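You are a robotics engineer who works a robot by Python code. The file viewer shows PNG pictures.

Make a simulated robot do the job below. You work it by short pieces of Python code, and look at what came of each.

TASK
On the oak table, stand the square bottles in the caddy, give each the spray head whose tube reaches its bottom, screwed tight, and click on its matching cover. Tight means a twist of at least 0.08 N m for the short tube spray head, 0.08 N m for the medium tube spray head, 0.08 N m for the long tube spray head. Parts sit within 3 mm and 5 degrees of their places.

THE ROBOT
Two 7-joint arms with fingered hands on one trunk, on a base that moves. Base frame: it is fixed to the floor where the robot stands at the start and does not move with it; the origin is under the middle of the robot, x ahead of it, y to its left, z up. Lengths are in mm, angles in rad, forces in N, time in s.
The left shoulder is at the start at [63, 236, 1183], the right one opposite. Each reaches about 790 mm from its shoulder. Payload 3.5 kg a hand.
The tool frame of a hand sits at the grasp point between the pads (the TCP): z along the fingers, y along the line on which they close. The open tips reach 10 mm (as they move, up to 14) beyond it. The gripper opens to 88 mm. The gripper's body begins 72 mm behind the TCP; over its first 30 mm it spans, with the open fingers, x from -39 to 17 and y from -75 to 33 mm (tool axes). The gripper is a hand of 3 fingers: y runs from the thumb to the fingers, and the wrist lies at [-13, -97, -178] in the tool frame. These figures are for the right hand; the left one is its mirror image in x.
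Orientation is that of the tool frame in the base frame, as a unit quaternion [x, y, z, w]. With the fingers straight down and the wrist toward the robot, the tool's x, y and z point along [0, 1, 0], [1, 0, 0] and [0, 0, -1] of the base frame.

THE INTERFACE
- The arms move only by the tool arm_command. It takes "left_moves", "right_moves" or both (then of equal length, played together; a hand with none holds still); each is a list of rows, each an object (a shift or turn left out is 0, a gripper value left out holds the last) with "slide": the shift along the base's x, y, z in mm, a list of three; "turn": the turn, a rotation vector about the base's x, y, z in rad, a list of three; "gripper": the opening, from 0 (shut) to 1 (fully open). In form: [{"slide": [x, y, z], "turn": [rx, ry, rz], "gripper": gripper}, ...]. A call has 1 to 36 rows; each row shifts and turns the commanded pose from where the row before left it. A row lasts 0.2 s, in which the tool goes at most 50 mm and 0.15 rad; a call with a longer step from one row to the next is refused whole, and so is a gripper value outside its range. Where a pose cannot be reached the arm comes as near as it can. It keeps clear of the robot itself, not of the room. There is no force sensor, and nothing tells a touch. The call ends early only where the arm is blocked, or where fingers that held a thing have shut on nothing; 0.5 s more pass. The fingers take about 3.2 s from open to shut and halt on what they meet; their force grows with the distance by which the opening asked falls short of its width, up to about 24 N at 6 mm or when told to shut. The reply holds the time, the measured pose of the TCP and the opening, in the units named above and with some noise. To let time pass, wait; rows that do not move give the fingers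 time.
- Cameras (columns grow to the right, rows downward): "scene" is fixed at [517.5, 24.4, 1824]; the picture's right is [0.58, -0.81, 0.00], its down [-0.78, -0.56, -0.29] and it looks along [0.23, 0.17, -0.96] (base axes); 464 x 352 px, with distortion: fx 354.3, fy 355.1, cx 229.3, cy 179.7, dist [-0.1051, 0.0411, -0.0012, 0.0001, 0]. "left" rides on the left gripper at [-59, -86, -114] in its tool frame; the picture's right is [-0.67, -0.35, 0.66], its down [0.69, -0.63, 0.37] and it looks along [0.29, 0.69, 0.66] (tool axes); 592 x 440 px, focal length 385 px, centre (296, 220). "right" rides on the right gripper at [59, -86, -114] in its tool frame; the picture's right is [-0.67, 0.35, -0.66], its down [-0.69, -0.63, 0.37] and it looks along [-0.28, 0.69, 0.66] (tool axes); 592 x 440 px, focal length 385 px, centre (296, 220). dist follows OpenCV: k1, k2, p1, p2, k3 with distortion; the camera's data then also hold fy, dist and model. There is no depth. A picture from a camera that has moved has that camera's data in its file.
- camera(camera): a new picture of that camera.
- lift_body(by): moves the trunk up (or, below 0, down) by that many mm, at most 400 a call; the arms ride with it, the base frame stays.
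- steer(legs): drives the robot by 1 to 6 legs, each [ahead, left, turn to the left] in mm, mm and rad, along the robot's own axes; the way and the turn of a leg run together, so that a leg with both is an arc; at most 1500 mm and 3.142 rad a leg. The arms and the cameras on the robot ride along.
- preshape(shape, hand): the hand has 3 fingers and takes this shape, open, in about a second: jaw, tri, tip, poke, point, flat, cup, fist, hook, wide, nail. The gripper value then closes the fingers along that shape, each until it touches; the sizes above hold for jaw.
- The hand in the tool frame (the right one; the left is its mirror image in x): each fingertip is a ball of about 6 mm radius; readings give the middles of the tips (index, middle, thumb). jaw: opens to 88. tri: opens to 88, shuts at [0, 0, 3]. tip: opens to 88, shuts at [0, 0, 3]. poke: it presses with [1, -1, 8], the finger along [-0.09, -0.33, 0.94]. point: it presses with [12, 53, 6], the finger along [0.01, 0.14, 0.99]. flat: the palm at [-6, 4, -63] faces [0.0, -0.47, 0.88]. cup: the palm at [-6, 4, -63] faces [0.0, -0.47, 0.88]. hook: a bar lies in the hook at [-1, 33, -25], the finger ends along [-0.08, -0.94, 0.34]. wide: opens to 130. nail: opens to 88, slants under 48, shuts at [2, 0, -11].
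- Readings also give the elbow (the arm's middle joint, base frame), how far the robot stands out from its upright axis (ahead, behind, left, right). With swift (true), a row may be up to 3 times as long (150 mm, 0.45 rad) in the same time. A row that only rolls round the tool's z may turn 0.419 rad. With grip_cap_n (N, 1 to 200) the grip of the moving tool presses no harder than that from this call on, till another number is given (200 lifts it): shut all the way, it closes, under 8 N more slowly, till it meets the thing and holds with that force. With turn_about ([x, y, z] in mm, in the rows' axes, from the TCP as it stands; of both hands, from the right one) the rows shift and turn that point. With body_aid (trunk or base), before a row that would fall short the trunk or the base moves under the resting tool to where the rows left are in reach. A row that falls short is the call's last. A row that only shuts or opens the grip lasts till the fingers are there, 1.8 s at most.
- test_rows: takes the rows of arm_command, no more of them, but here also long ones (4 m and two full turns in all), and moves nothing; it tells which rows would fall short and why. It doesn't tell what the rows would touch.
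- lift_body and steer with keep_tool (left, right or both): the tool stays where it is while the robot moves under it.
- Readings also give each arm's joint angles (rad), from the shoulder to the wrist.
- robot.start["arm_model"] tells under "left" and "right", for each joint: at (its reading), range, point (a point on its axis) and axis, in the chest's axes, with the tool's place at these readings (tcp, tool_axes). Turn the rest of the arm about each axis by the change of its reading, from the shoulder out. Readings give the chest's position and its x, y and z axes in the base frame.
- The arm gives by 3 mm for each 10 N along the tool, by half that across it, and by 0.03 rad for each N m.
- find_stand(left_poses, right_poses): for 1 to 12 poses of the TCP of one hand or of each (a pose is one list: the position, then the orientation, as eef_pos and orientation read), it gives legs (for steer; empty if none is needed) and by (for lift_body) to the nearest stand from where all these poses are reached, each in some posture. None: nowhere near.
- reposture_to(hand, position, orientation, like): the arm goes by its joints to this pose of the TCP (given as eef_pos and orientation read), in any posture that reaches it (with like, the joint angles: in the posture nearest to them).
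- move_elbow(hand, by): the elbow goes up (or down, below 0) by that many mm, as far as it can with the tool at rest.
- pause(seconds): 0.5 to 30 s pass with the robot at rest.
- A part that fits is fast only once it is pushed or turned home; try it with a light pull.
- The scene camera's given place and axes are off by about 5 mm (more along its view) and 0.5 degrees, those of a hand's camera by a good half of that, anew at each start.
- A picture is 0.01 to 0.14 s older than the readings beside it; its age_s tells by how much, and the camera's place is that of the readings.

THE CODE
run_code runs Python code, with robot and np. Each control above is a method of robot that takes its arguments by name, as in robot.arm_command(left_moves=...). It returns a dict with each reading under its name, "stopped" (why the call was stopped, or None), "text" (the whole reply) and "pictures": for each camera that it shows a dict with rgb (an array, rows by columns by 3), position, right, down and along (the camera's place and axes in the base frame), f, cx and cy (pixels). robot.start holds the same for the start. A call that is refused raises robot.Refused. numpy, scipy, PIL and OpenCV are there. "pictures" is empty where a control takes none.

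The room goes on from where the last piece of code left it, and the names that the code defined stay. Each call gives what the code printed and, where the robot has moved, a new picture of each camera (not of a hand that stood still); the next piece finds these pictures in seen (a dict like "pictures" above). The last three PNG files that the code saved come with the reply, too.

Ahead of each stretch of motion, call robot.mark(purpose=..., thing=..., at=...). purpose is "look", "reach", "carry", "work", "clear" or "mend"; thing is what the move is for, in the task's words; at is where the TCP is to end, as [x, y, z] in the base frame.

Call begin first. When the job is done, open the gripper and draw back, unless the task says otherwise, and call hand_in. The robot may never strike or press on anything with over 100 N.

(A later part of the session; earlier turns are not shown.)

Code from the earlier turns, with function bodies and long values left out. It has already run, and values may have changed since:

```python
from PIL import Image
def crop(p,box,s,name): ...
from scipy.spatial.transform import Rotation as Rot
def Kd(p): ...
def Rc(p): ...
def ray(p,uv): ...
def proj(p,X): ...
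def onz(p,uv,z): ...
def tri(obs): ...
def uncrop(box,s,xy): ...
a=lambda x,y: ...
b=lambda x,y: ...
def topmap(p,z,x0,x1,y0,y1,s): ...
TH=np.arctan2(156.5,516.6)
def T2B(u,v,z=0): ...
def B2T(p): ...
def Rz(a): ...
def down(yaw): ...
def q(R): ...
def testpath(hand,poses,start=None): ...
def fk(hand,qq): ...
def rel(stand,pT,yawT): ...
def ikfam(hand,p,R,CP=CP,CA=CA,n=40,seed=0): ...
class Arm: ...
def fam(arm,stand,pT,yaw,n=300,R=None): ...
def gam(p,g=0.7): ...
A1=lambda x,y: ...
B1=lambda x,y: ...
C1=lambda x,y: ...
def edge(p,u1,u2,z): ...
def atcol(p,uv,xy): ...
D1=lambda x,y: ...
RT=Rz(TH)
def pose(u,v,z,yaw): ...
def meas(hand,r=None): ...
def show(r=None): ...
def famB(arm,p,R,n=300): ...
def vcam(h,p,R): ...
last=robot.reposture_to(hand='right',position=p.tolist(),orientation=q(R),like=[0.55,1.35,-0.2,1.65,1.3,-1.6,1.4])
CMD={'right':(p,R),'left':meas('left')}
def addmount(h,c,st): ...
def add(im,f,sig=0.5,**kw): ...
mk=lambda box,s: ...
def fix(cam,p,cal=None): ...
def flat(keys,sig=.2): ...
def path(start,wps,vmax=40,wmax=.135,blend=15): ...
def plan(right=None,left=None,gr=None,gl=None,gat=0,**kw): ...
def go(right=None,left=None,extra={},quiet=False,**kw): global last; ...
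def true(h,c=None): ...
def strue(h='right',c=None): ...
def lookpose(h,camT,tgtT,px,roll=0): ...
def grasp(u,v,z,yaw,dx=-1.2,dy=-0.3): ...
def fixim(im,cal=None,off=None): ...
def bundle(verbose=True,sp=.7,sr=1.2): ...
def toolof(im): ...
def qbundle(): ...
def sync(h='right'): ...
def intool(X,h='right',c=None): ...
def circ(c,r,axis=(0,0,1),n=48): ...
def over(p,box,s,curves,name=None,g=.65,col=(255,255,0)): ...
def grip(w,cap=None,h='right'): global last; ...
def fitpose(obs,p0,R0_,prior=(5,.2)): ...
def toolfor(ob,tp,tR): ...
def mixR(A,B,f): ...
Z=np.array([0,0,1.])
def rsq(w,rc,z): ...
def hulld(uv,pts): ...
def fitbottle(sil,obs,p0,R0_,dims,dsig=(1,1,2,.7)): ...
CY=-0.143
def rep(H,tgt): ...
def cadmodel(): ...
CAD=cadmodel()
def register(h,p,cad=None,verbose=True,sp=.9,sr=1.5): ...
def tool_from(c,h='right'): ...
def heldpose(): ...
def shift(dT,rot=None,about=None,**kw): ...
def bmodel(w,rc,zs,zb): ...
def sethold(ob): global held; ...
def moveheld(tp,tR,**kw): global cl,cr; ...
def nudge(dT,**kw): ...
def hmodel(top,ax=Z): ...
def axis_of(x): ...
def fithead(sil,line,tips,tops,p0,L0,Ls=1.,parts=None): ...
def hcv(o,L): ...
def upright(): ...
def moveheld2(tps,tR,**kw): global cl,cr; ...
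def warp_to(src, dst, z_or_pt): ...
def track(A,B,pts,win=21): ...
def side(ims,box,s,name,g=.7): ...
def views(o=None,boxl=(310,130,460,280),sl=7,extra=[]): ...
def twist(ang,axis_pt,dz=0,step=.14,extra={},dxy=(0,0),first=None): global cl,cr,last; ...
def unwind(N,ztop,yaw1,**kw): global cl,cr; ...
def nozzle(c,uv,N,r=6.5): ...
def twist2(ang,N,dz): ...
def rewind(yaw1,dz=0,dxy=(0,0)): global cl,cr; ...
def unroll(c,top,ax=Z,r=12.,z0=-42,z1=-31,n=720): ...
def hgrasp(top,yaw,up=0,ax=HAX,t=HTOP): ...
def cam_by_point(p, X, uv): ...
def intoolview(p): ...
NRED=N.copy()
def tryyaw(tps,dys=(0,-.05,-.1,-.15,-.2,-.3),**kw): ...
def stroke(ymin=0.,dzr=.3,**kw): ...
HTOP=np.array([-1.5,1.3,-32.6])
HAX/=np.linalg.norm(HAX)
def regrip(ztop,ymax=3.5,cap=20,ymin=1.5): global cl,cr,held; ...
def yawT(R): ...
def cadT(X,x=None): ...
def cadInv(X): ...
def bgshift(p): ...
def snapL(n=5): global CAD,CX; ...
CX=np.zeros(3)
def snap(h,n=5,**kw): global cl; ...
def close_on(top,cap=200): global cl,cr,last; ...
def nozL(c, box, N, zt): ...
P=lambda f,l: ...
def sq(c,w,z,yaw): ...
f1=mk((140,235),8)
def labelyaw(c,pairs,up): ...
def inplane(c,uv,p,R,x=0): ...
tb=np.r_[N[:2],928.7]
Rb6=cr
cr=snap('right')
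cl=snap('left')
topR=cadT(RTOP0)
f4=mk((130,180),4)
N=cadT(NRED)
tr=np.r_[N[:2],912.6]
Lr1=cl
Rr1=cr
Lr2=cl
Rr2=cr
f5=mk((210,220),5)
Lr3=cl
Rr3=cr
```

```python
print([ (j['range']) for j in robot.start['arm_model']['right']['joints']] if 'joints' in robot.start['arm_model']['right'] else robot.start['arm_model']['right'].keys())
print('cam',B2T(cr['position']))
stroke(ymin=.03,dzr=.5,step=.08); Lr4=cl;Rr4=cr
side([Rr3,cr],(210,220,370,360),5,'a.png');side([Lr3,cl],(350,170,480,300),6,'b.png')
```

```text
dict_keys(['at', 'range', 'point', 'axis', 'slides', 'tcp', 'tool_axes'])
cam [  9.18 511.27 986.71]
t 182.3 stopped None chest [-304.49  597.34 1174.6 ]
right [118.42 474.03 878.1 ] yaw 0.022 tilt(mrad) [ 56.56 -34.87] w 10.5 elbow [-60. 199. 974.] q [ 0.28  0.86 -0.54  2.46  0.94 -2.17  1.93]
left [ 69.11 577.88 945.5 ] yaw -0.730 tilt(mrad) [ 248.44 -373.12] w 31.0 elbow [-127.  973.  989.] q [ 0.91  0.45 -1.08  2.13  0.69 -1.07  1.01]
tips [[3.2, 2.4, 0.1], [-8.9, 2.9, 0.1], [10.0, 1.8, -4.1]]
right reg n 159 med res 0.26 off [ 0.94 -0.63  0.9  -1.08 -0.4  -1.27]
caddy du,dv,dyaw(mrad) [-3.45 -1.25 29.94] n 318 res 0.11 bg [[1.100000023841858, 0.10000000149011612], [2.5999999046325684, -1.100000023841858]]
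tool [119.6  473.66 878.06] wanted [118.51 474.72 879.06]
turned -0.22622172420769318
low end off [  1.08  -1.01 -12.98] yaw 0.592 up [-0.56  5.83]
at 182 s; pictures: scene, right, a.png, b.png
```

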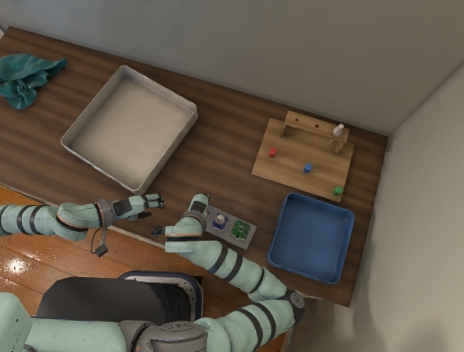

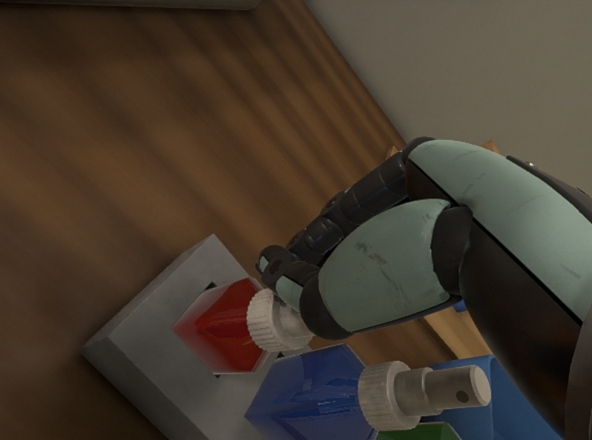

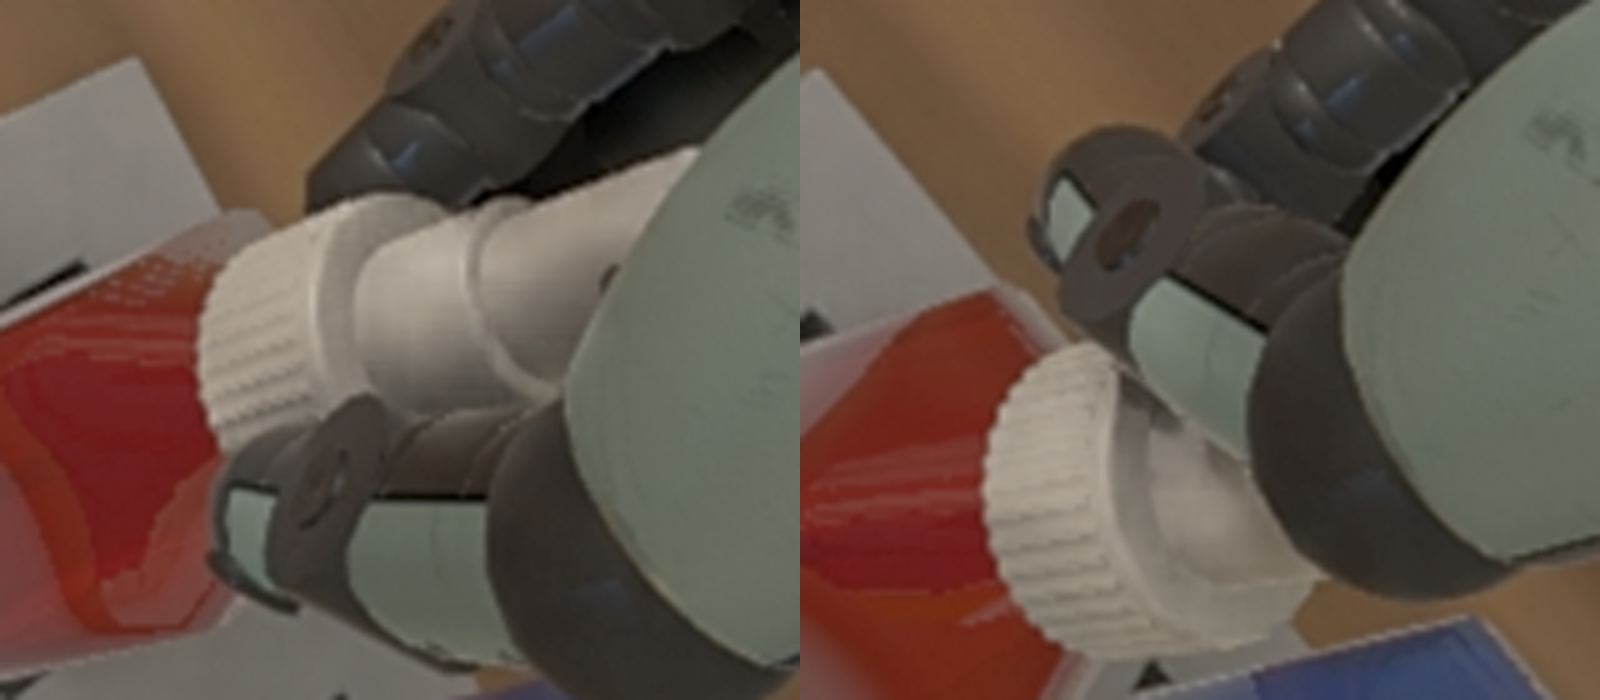

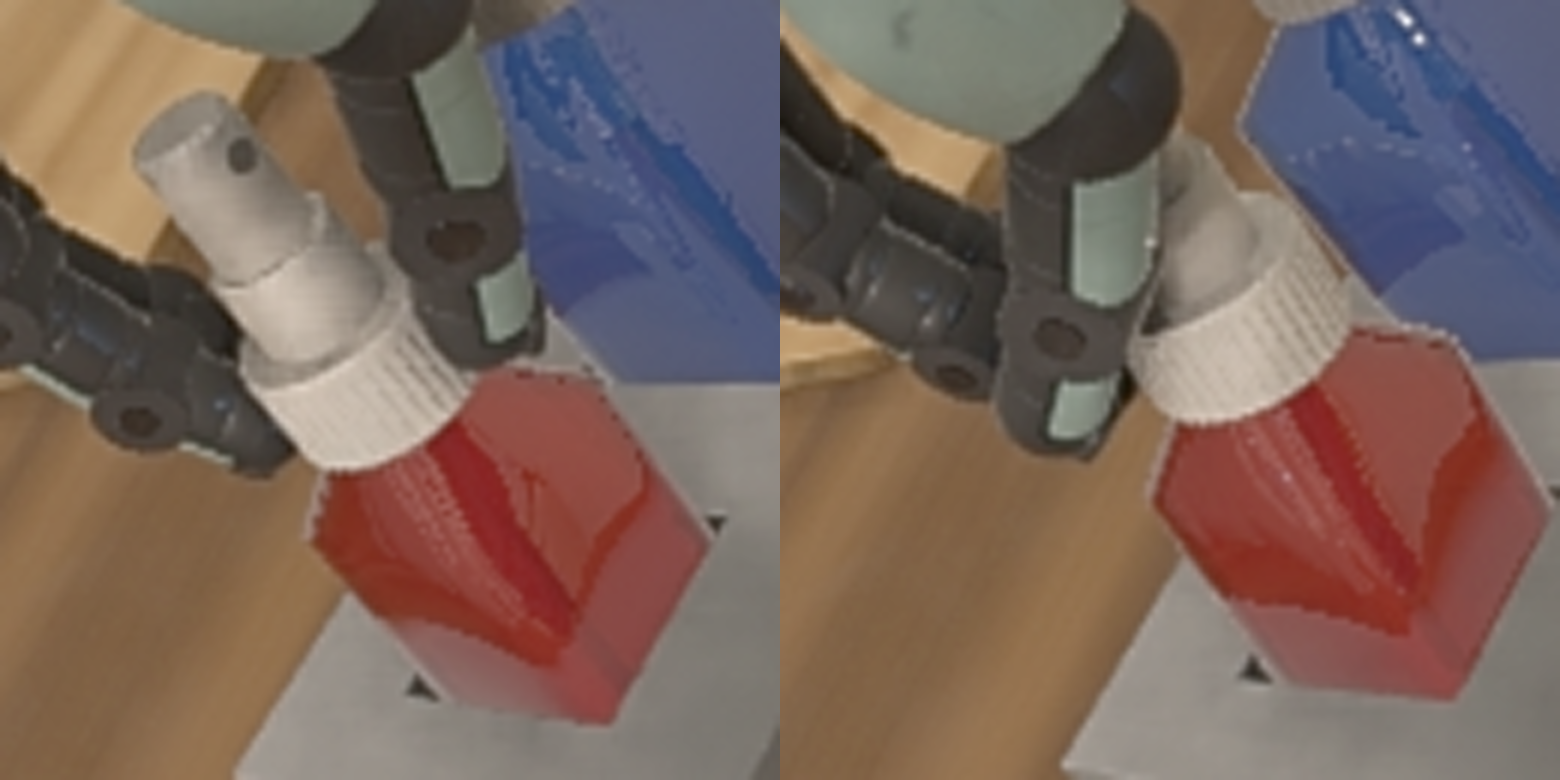

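```python
f6=mk((350,170),6); N=cadT(NRED)
ob=fithead([(cr,'col',P(f5,[(290,340),(225,385),(185,490),(205,590),(250,640),(310,660),(400,650),(480,627),(510,590)])),
 (cl,'col',P(f6,[(490,193),(535,235),(570,285),(545,365),(490,408),(420,424),(375,400),(352,355)])),(cl,'mid',P(f6,[(420,140),(450,180)]))],[],[],[],np.r_[N[:2],912.7],100)
p,R=tool_from(cr); print('N',B2T(N),'collar mid in tool',R.T@(ob[0]-36*ob[1][:,2]-p),'top',R.T@(ob[0]-p),'N',R.T@(N-p))
print(last['text'])
over(cr,(130,180,390,400),4,hmodel(ob[0],ob[1][:,2]),'a.png');over(cl,(310,50,590,360),4,hmodel(ob[0],ob[1][:,2])+[np.vstack([v,v[:1]]) for v in CAD.values()],'b.png')
```

```text
top [103.1  465.8  913.79] collar bottom [107.13 468.03 871.04] tip [112.48 470.98 814.37] tilt [-94.26 -52.06] L 100.0 sd [1.12 0.73 0.37] [22.65 23.59] 
res [ 0.9 -1.  -0.1  0.6 -0.  -0.2 -0.7 -0.5 -0.1  0.2  0.4  1.  -0.4  0.2  0.2 -0.1 -1.1  0.2  0.1]
N [111.47 470.78 880.7 ] collar mid in tool [ -5.74 -13.23  -0.46] top [ -8.82 -14.66 -36.3 ] N [-2.81 -8.03 -2.99]
time: 182.3
left_eef_pos: [562.1, 292.1, 945.5]
left_orientation: [0.827, 0.512, 0.074, 0.218]
left_gripper_width: 31.0
left_shape: jaw
left_fingertips: [[-4.7, 21.5, 2.8], [8.5, 21.8, 2.5], [0.2, -21.7, 2.1]]
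left_joint angles: [0.911, 0.449, -1.082, 2.131, 0.691, -1.075, 1.011]
left_elbow: [259.3, 613.7, 989.1]
right_eef_pos: [639.4, 207.0, 878.1]
right_orientation: [0.587, 0.809, 0.012, 0.031]
right_gripper_width: 10.5
right_shape: jaw
right_fingertips: [[3.2, 2.4, 0.1], [-8.9, 2.9, 0.1], [10.0, 1.8, -4.1]]
right_joint angles: [0.284, 0.862, -0.538, 2.464, 0.935, -2.168, 1.934]
right_elbow: [548.9, -108.1, 973.9]
right joints allow a turn about the tool's z of: [0.873, -4.363]
trunk travel left (down, up): [-252.0, 203.0]
robot x, y, heading: [192.8, 202.0, 0.586]
stands out: [413.0, 262.0, 371.0, 529.0]
chest position: [198.9, 202.4, 1174.6]
chest axes: [[0.8263, 0.5517, -0.1135], [-0.5553, 0.8317, 0.0008], [0.0948, 0.0624, 0.9935]]
at 182 s; pictures: a.png, b.png
```

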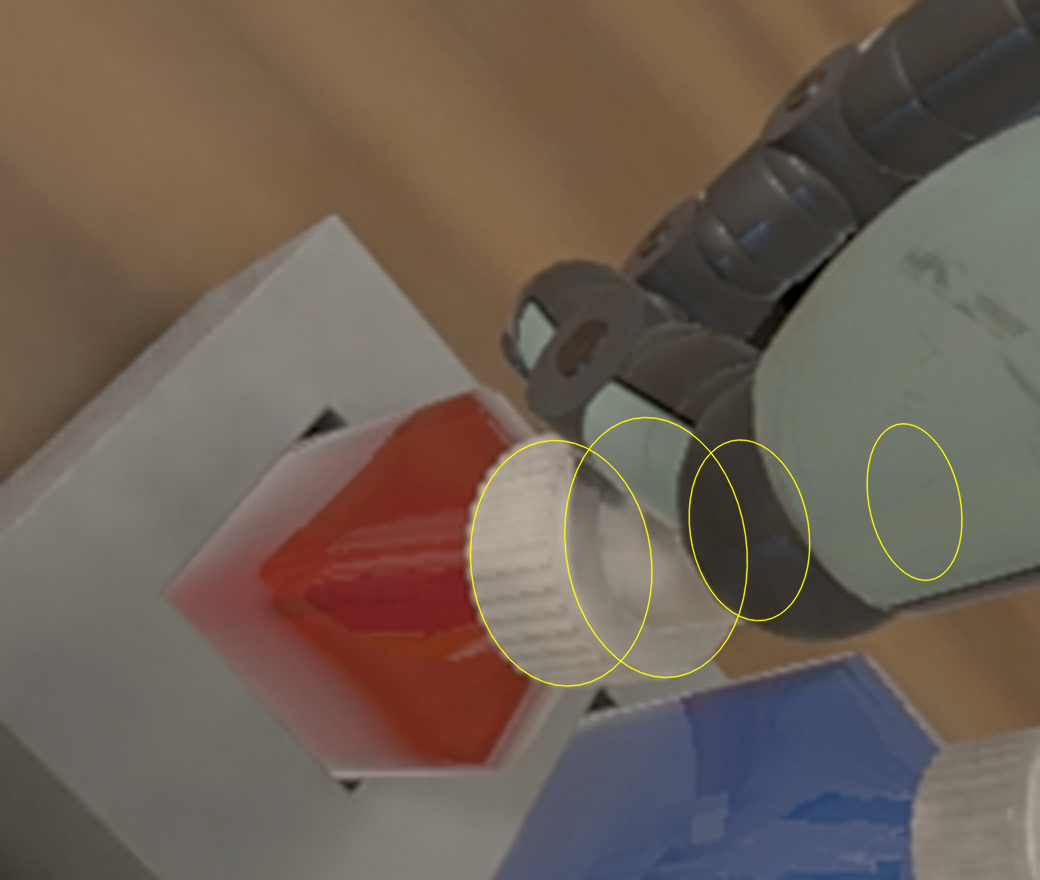

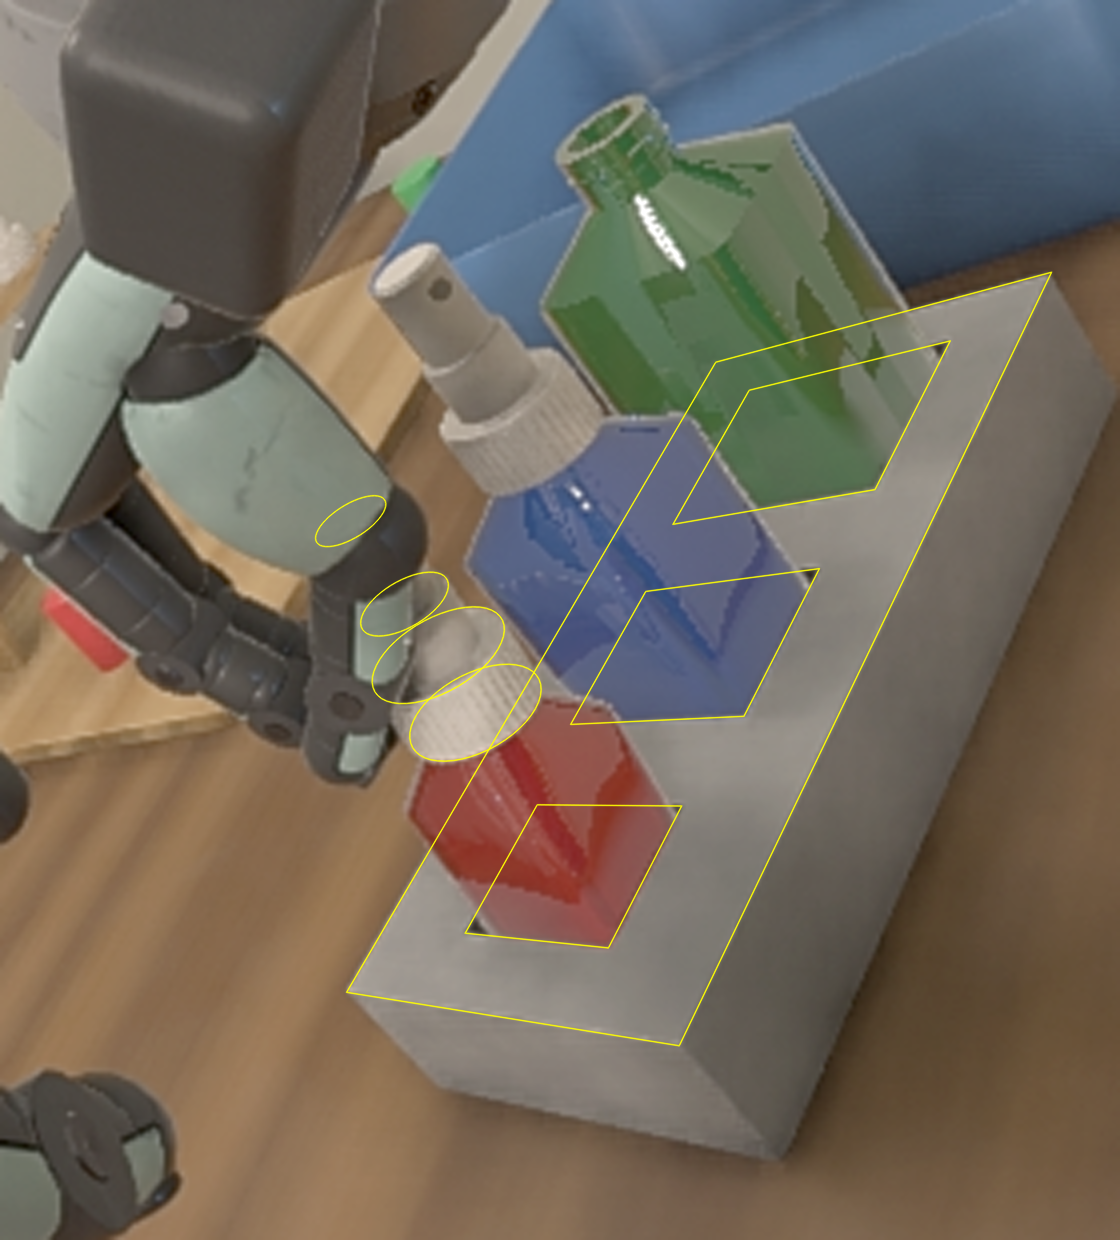

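```python
p,R=tool_from(cr); ex=R[:,0].copy();ex[2]=0;ey=R[:,1].copy();ey[2]=0
robot.mark(purpose='mend',thing='short tube spray head',at=[float(N[0]),float(N[1]),880.])
rows=[{'slide':(3*ex).tolist(),'gripper':35/88},{'slide':(4*ex).tolist()},{'slide':(1*ex-.5*ey).tolist()},{'slide':(-1*ey).tolist()},{'slide':(-1.5*ey).tolist()},{'slide':(-2*ey).tolist()},{'slide':(-2*ey-1*ex+Z*.5).tolist()},{'slide':(-.5*ey-3*ex+Z*.5).tolist()},{'slide':(-4*ex+Z*.5).tolist()}]
print(robot.test_rows(right_moves=rows)['text'][:100])
last=robot.arm_command(right_moves=rows); show(); cr=snap('right');cl=snap('left'); N=cadT(NRED); Lr5=cl;Rr5=cr
tr=np.r_[N[:2],912.6]
over(cr,(130,180,390,400),4,hmodel(tr),'a.png');Image.fromarray(np.hstack([over(Lr3,(350,170,480,300),6,[]),over(cl,(350,170,480,300),6,hmodel(tr))])).save('b.png')
```

```text
every row is in reach
right fingertips at the last pose, as now bent (base frame): [[632.0, 208.0, 8
t 184.6 stopped None chest [-305.76  597.3  1174.6 ]
right [110.78 473.63 879.4 ] yaw 0.024 tilt(mrad) [ 55.41 -33.25] w 33.6 elbow [-64. 198. 968.] q [ 0.27  0.85 -0.54  2.49  0.94 -2.2   1.95]
left [ 68.64 577.71 945.6 ] yaw -0.729 tilt(mrad) [ 250.1  -370.44] w 31.0 elbow [-127.  973.  989.] q [ 0.91  0.45 -1.08  2.13  0.69 -1.07  1.01]
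tips [[5.4, 23.3, 4.0], [-9.1, 23.1, 2.9], [-0.4, -25.3, 2.8]]
right reg n 162 med res 0.28 off [-0.63 -1.03  0.81 -0.82 -0.72 -0.54]
caddy du,dv,dyaw(mrad) [-3.18 -0.81 30.54] n 301 res 0.10 bg [[0.4000000059604645, 0.10000000149011612], [17.200000762939453, -9.899999618530273], [-1.2000000476837158, -64.30000305175781]]
at 185 s; pictures: scene, right, a.png, b.png
```

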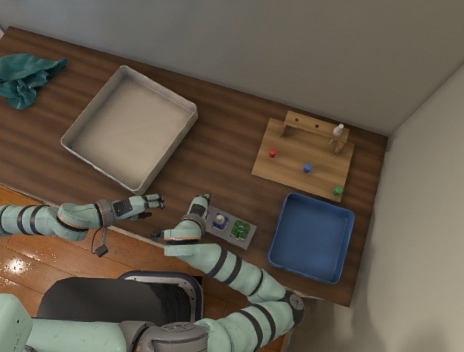

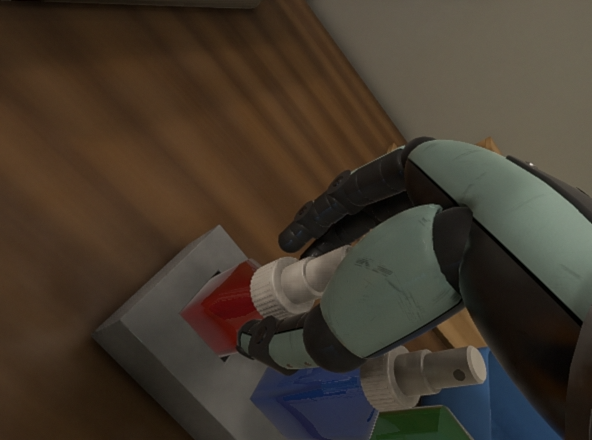

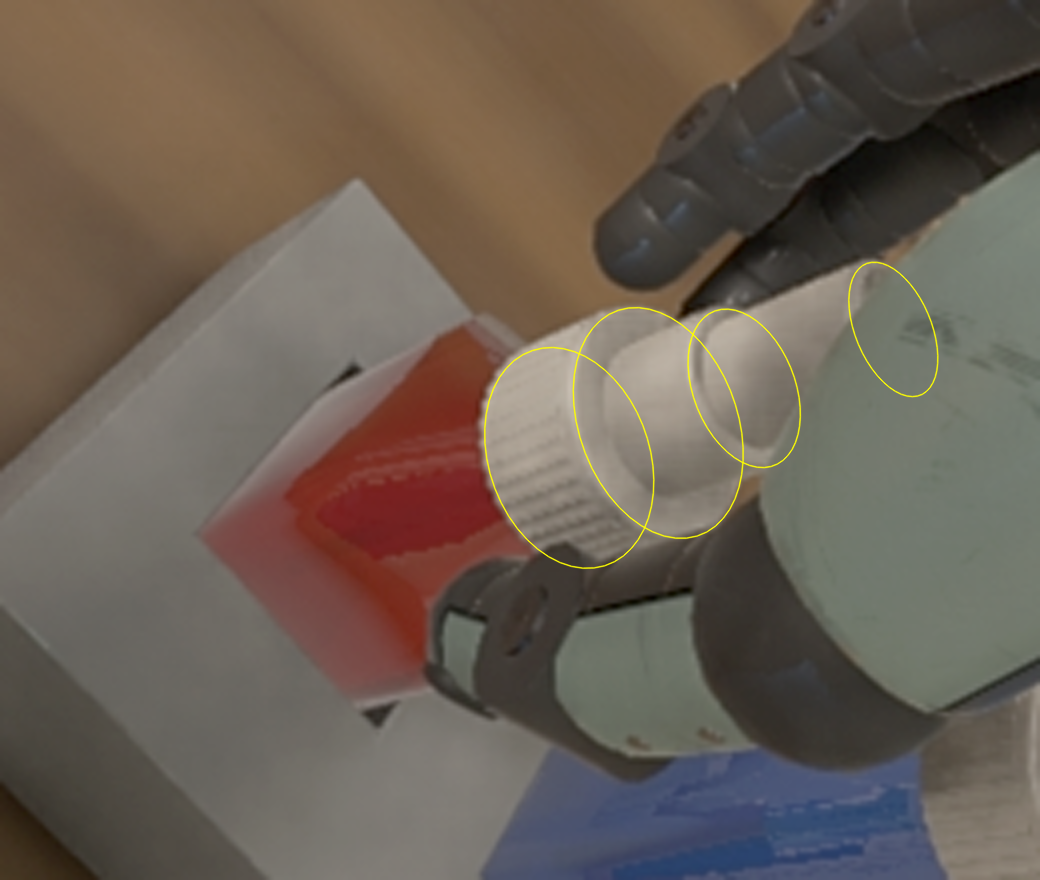

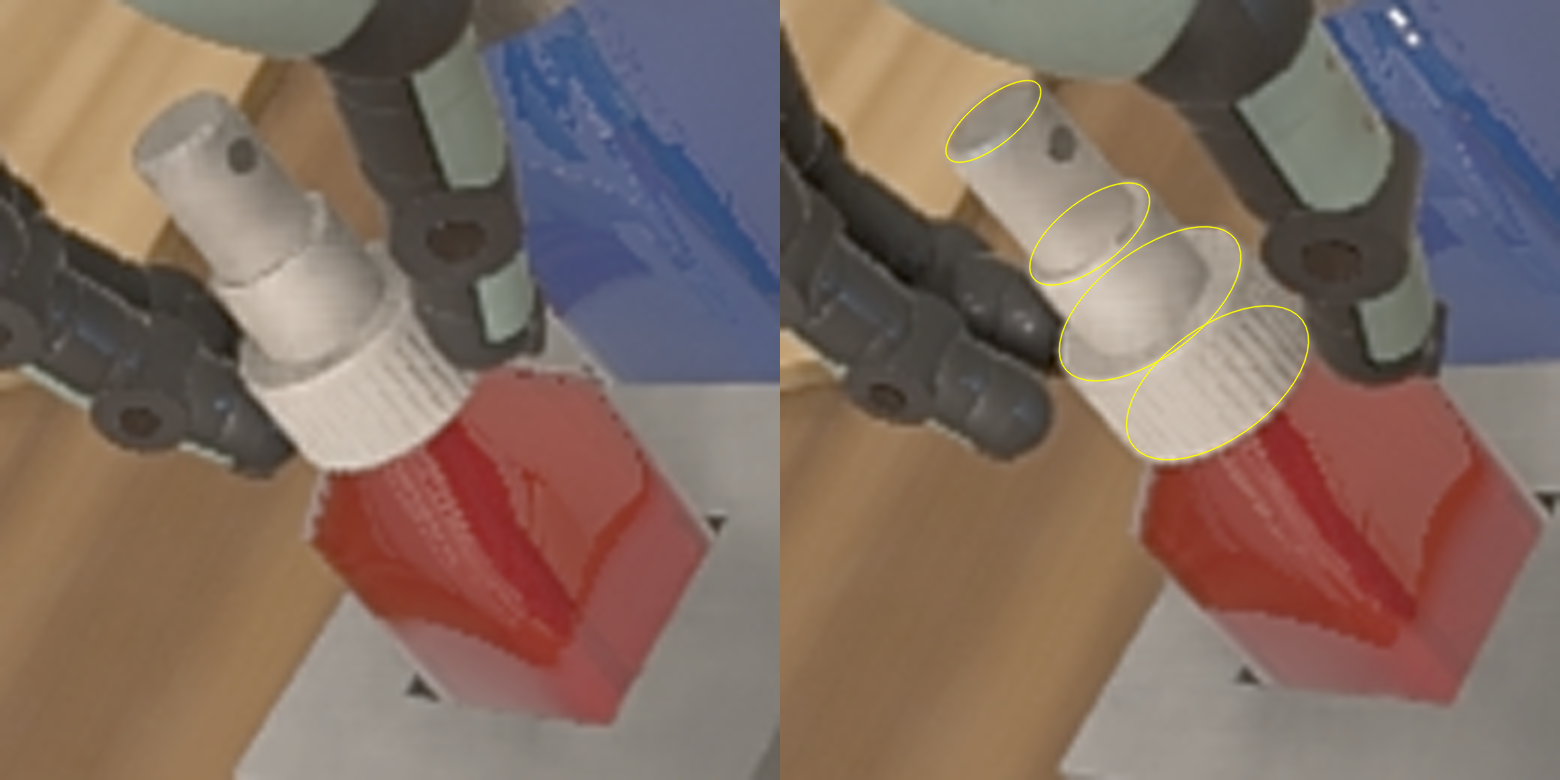

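```python
cad=[np.vstack([v,v[:1]]) for v in CAD.values()]
over(cr,(170,245,290,365),9,[],'a.png');over(cl,(400,220,490,300),12,[],'b.png')
Image.fromarray(np.hstack([over(c,b,12,[]) for c,b in ((Lr1,(364,180,396,225)),(Lr2,(364,180,396,225)),(Lr3,(368,180,400,225)),(Lr5,(374,178,406,223)))])).save('c.png')
```

```text
at 185 s; pictures: a.png, b.png, c.png
```

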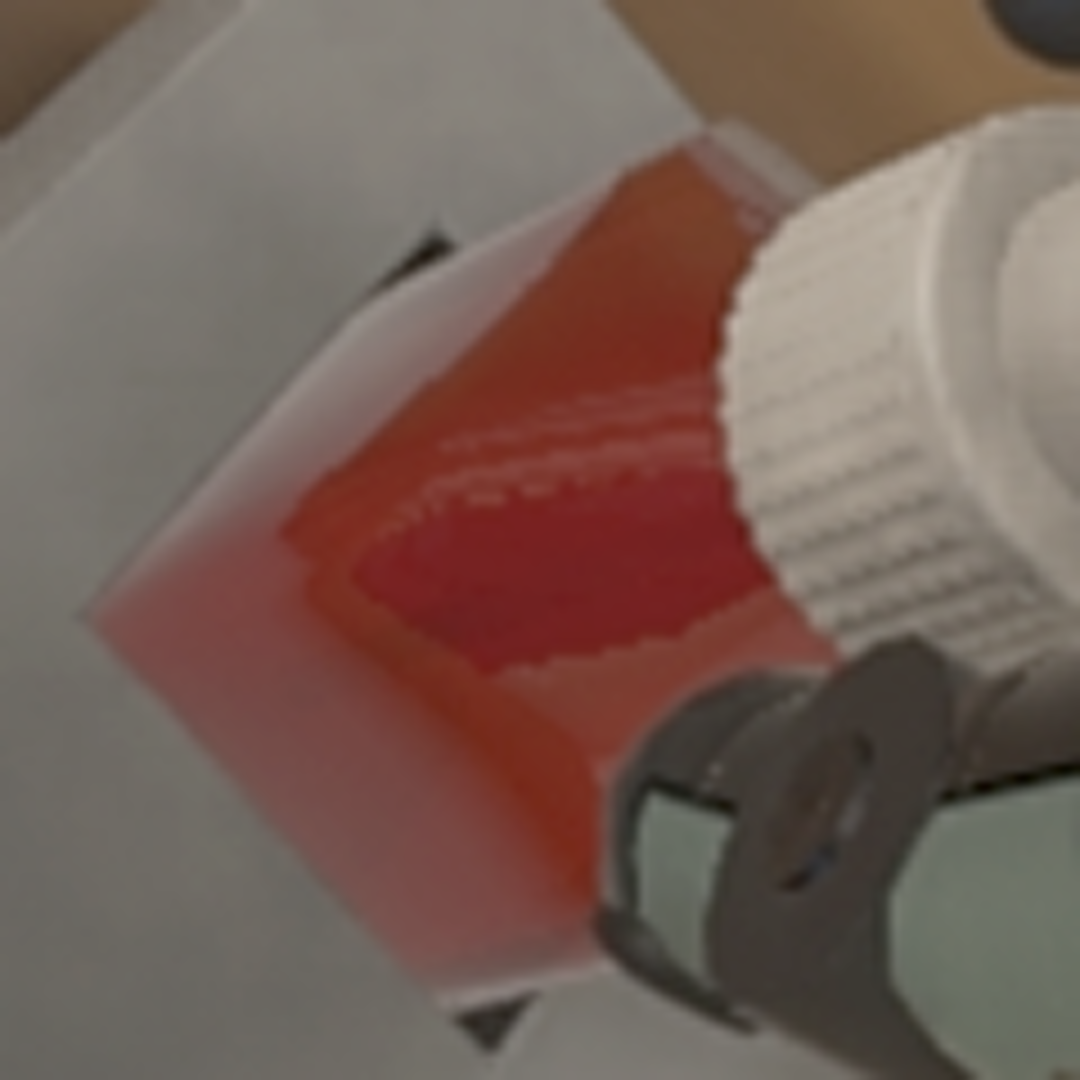

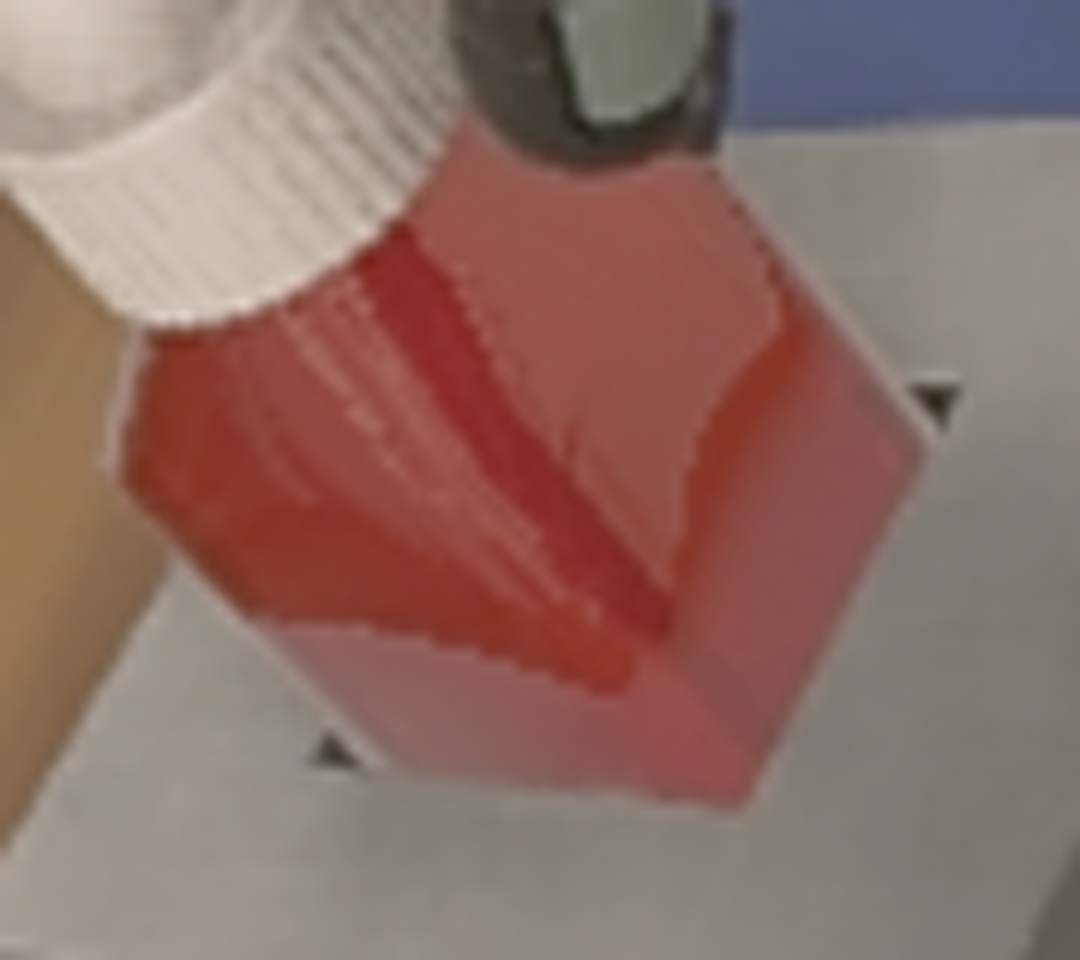

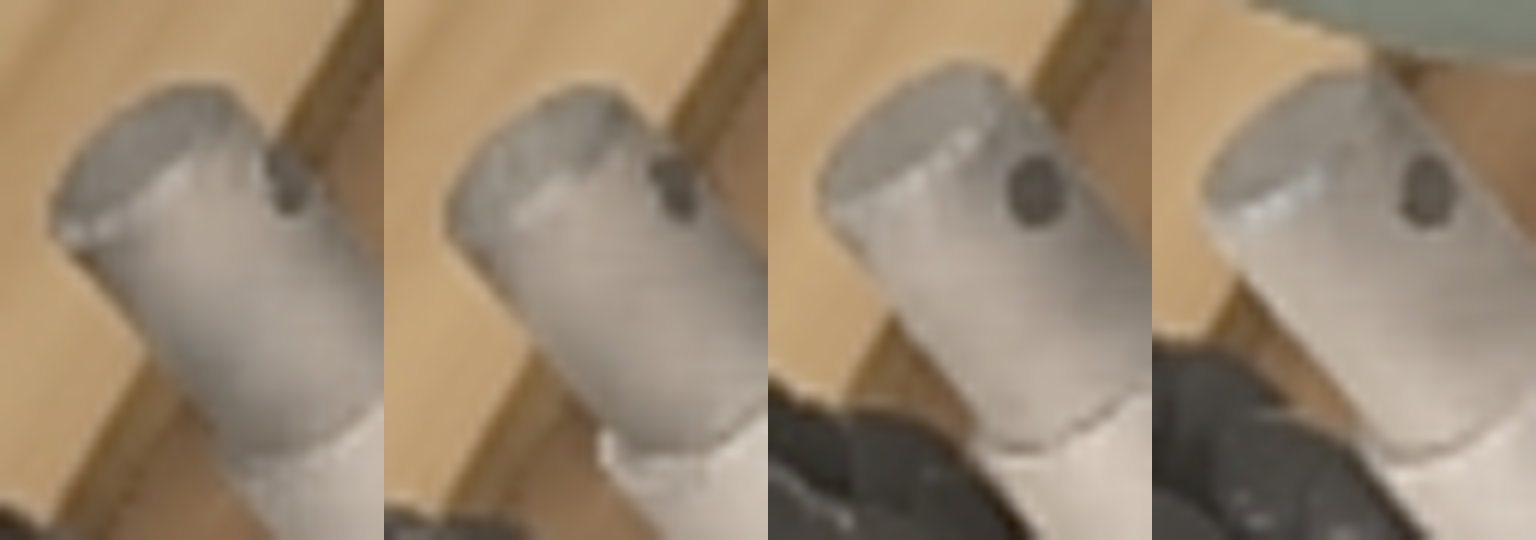

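```python
def noz2(c,uv_top,uv_noz,Nn,ax=Z):
    o_,v_=ray(c,uv_top); top=o_+v_*((Nn-o_)@v_); return nozzle(c,uv_noz,top)[0]
for c,b,t,n_,NN in ((Lr1,(364,180),(145,160),(287,180),topR),(Lr2,(364,180),(539-384,160),(672-384,187),topR),(Lr3,(368,180),(912-768,136),(1036-768,190),topR),(Lr5,(374,178),(1296-1152,145),(1427-1152,192),tr)):
    f=mk(b,12); print(noz2(c,f(*t),f(*n_),NN))
f1=mk((170,245),9);f2=mk((400,220),12)
rb2=fitbottle([(cr,P(f1,[(365,300),(455,254),(580,186),(700,124),(460,1014),(545,992),(610,975)])),(cl,P(f2,[(725,175),(820,283),(935,425),(112,487),(165,548),(260,655),(360,768)]))],[],N,Rz(TH+CY),(29.3,3.6,-21.2,-72.6),dsig=(.3,.3,2,.7))
print(CY+CX[2]/1000)
```

```text
-2.97
-3.11
2.91
2.99
top [112.15 470.96 880.71] bottom [112.8  470.02 808.12] yaw -0.019 up(mrad) [-8.92 12.98] dims [ 29.47   3.5  -21.2  -72.6 ] sd [ 1.62  0.77 10.  ] [12.92 34.38 97.22] 
res [-0.  -0.1  0.1  0.  -0.1  0.1  0.2 -0.3  0.1  0.1 -0.2 -0.   0.1  0.3]
-0.11246458502053444
at 185 s; pictures: none, as the robot has not moved
```

```python
robot.mark(purpose='work',thing='short tube spray head',at=[float(N[0]),float(N[1]),880.])
p,R=tool_from(cr); CMD['right']=(p,R)
go(right=[hgrasp(tr,y,0,HAX,HTOP) for y in np.linspace(yawT(R),.95,5)[1:]],wmax=.145,blend=0,quiet=True)
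cr=snap('right');cl=snap('left'); LOG=[(cr,cl,last)]
def tipc(r=None):
    t=np.array((r or last)['right_fingertips']); A=2*(t[1:,:2]-t[0,:2]); b=(t[1:,:2]**2).sum(1)-(t[0,:2]**2).sum(); c=np.linalg.solve(A,b); d=t[:,:2]-c
    print('tips',t.tolist(),'centre',c.round(1),'r %.1f'%np.linalg.norm(d[0]),'ang',np.degrees(np.arctan2(d[:,1],d[:,0])).round(),'w',(r or last)['right_gripper_width'])
close_on(tr); tipc(); LOG.append((cr,cl,last))
o=heldpose(); piv=o[0]-36*o[1][:,2]
twist(-.22,piv,dz=0,step=.08,dxy=.7*(RT.T@(N-piv))[:2]); tipc(); LOG.append((cr,cl,last))
side([l[0] for l in LOG],(220,220,360,370),4,'a.png');side([l[1] for l in LOG],(360,170,470,280),5,'b.png')
```

```text
right reg n 163 med res 0.26 off [ 1.48 -0.44 -0.95  0.48 -0.4  -0.79]
caddy du,dv,dyaw(mrad) [-3.24 -0.66 31.02] n 313 res 0.11 bg [[0.0, -0.0], [-24.5, 16.100000381469727]]
right reg n 164 med res 0.32 off [ 1.36 -0.24 -0.53  0.87 -0.94 -0.14]
caddy du,dv,dyaw(mrad) [-3.22 -0.64 31.16] n 312 res 0.10 bg [[0.10000000149011612, 0.0], [-20.799999237060547, 13.5]]
t 187.4 stopped None chest [-305.66  597.27 1175.5 ]
right [109.9  471.07 879.9 ] yaw 0.954 tilt(mrad) [53.4  27.22] w 14.6 elbow [ -59.  121. 1103.] q [ 0.25  1.37 -0.53  2.37  1.08 -0.93  0.69]
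left [ 68.71 577.59 945.6 ] yaw -0.729 tilt(mrad) [ 250.1  -370.44] w 31.0 elbow [-129.  973.  988.] q [ 0.91  0.45 -1.08  2.13  0.69 -1.07  1.01]
tips [[5.6, 13.6, 4.0], [-9.7, 13.6, 3.7], [-0.6, -17.6, 3.3]]
low end off [ -0.24  -0.14 -10.6 ] yaw 1.526 up [ 1.47 -3.15]
tips [[5.6, 13.6, 4.0], [-9.7, 13.6, 3.7], [-0.6, -17.6, 3.3]] centre [-2.  -1.1] r 16.6 ang [ 63. 117. -85.] w 14.6
t 188.7 stopped None chest [-305.65  596.96 1175.4 ]
right [110.23 471.81 880.8 ] yaw 0.735 tilt(mrad) [60.08 16.32] w 10.6 elbow [ -62.  127. 1073.] q [ 0.21  1.27 -0.5   2.43  0.93 -1.17  1.03]
left [ 68.84 577.34 945.5 ] yaw -0.729 tilt(mrad) [ 250.1  -370.44] w 31.0 elbow [-129.  973.  988.] q [ 0.91  0.45 -1.08  2.13  0.69 -1.07  1.01]
tips [[5.6, 12.4, 3.8], [-10.0, 11.0, 2.8], [-3.0, -13.2, 2.3]]
right reg n 167 med res 0.27 off [ 0.84 -0.36  0.6   0.88 -0.58  0.03]
caddy du,dv,dyaw(mrad) [-3.26 -0.77 30.78] n 313 res 0.10 bg [[-0.0, -0.0], [3.299999952316284, -1.600000023841858]]
tool [110.97 472.37 879.94] wanted [111.66 471.89 880.45]
tips [[5.6, 12.4, 3.8], [-10.0, 11.0, 2.8], [-3.0, -13.2, 2.3]] centre [-1.2  0.4] r 13.8 ang [ 60. 130. -98.] w 10.6
at 189 s; pictures: scene, right, a.png, b.png
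```

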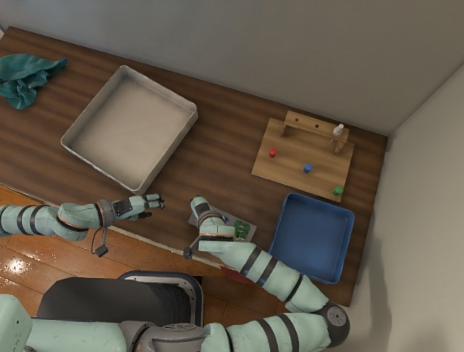

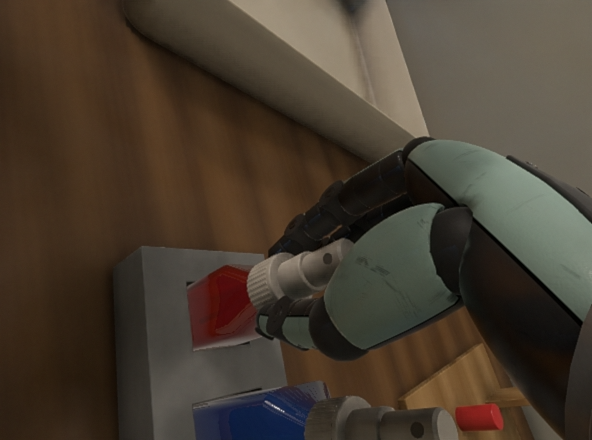

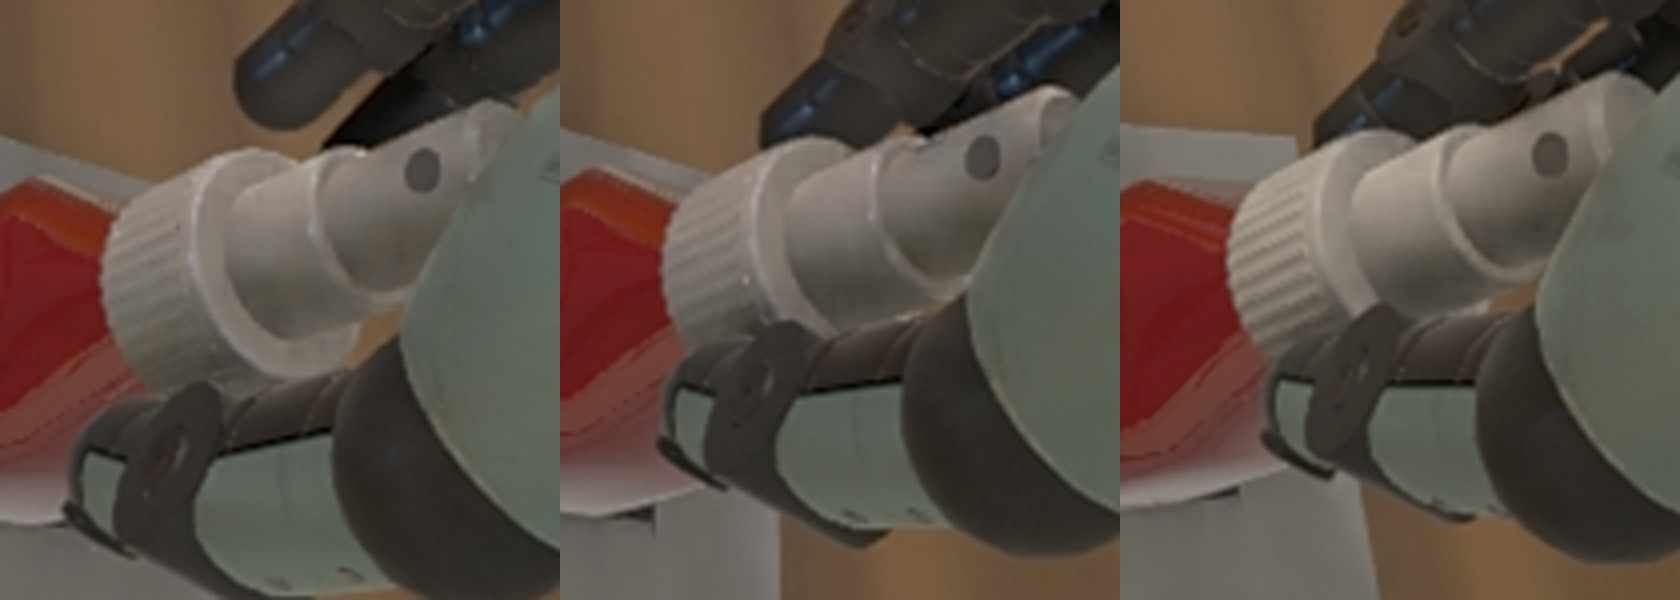

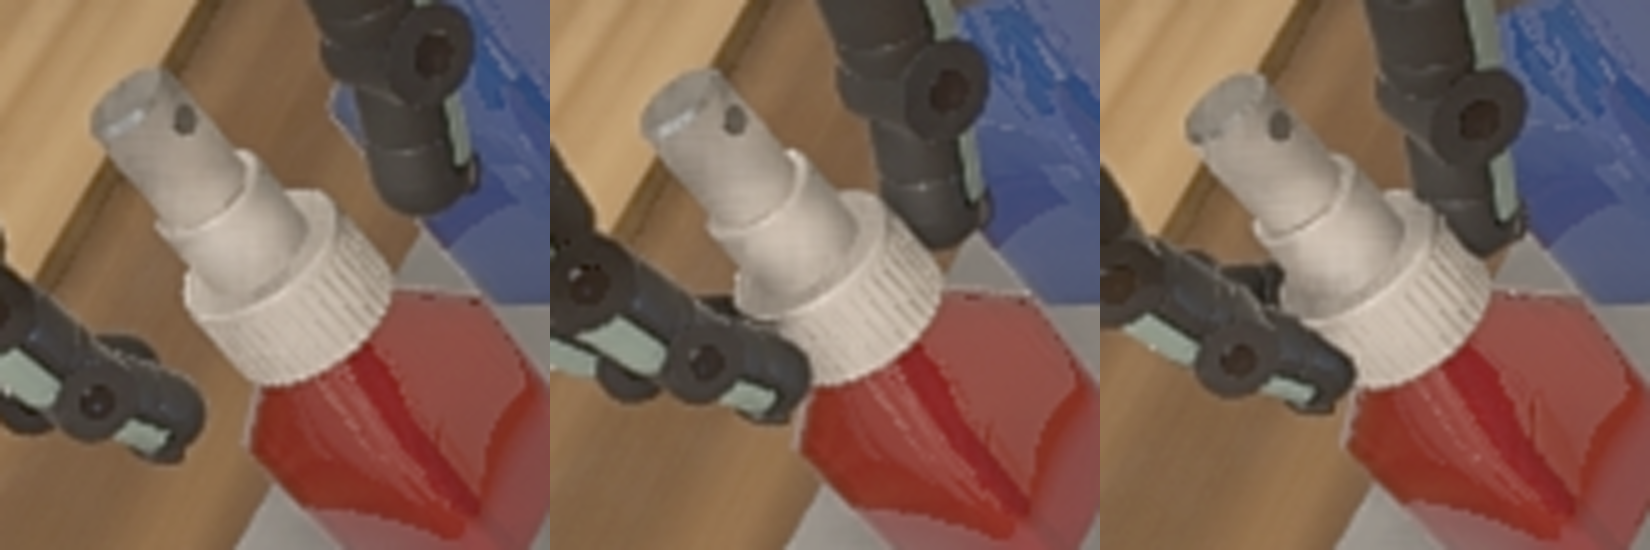

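```python
twist(-.13,np.r_[N[:2],877],dz=0,step=.08); tipc(); LOG.append((cr,cl,last))
side([l[0] for l in LOG[-3:]],(220,220,360,370),4,'a.png');side([l[1] for l in LOG[-3:]],(370,175,445,255),7,'b.png')
```

```text
t 189.5 stopped None chest [-305.81  597.11 1175.4 ]
right [110.33 471.46 881.  ] yaw 0.611 tilt(mrad) [58.16 12.13] w 10.3 elbow [ -65.  133. 1057.] q [ 0.21  1.22 -0.5   2.46  0.9  -1.31  1.2 ]
left [ 68.68 577.49 945.6 ] yaw -0.729 tilt(mrad) [ 250.1  -370.44] w 31.0 elbow [-129.  973.  988.] q [ 0.91  0.45 -1.08  2.13  0.69 -1.07  1.01]
tips [[7.6, 12.4, 4.6], [-10.0, 11.0, 2.8], [-3.9, -13.7, 1.8]]
right reg n 171 med res 0.22 off [ 1.43 -1.12 -0.32  0.85 -1.15 -0.32]
caddy du,dv,dyaw(mrad) [-3.16 -0.72 30.86] n 313 res 0.11 bg [[0.10000000149011612, -0.0], [8.300000190734863, -4.5]]
tool [111.2  471.9  880.37] wanted [111.13 472.46 879.94]
tips [[7.6, 12.4, 4.6], [-10.0, 11.0, 2.8], [-3.9, -13.7, 1.8]] centre [-0.3  0.3] r 14.5 ang [  57.  132. -104.] w 10.3
at 190 s; pictures: scene, right, a.png, b.png
```

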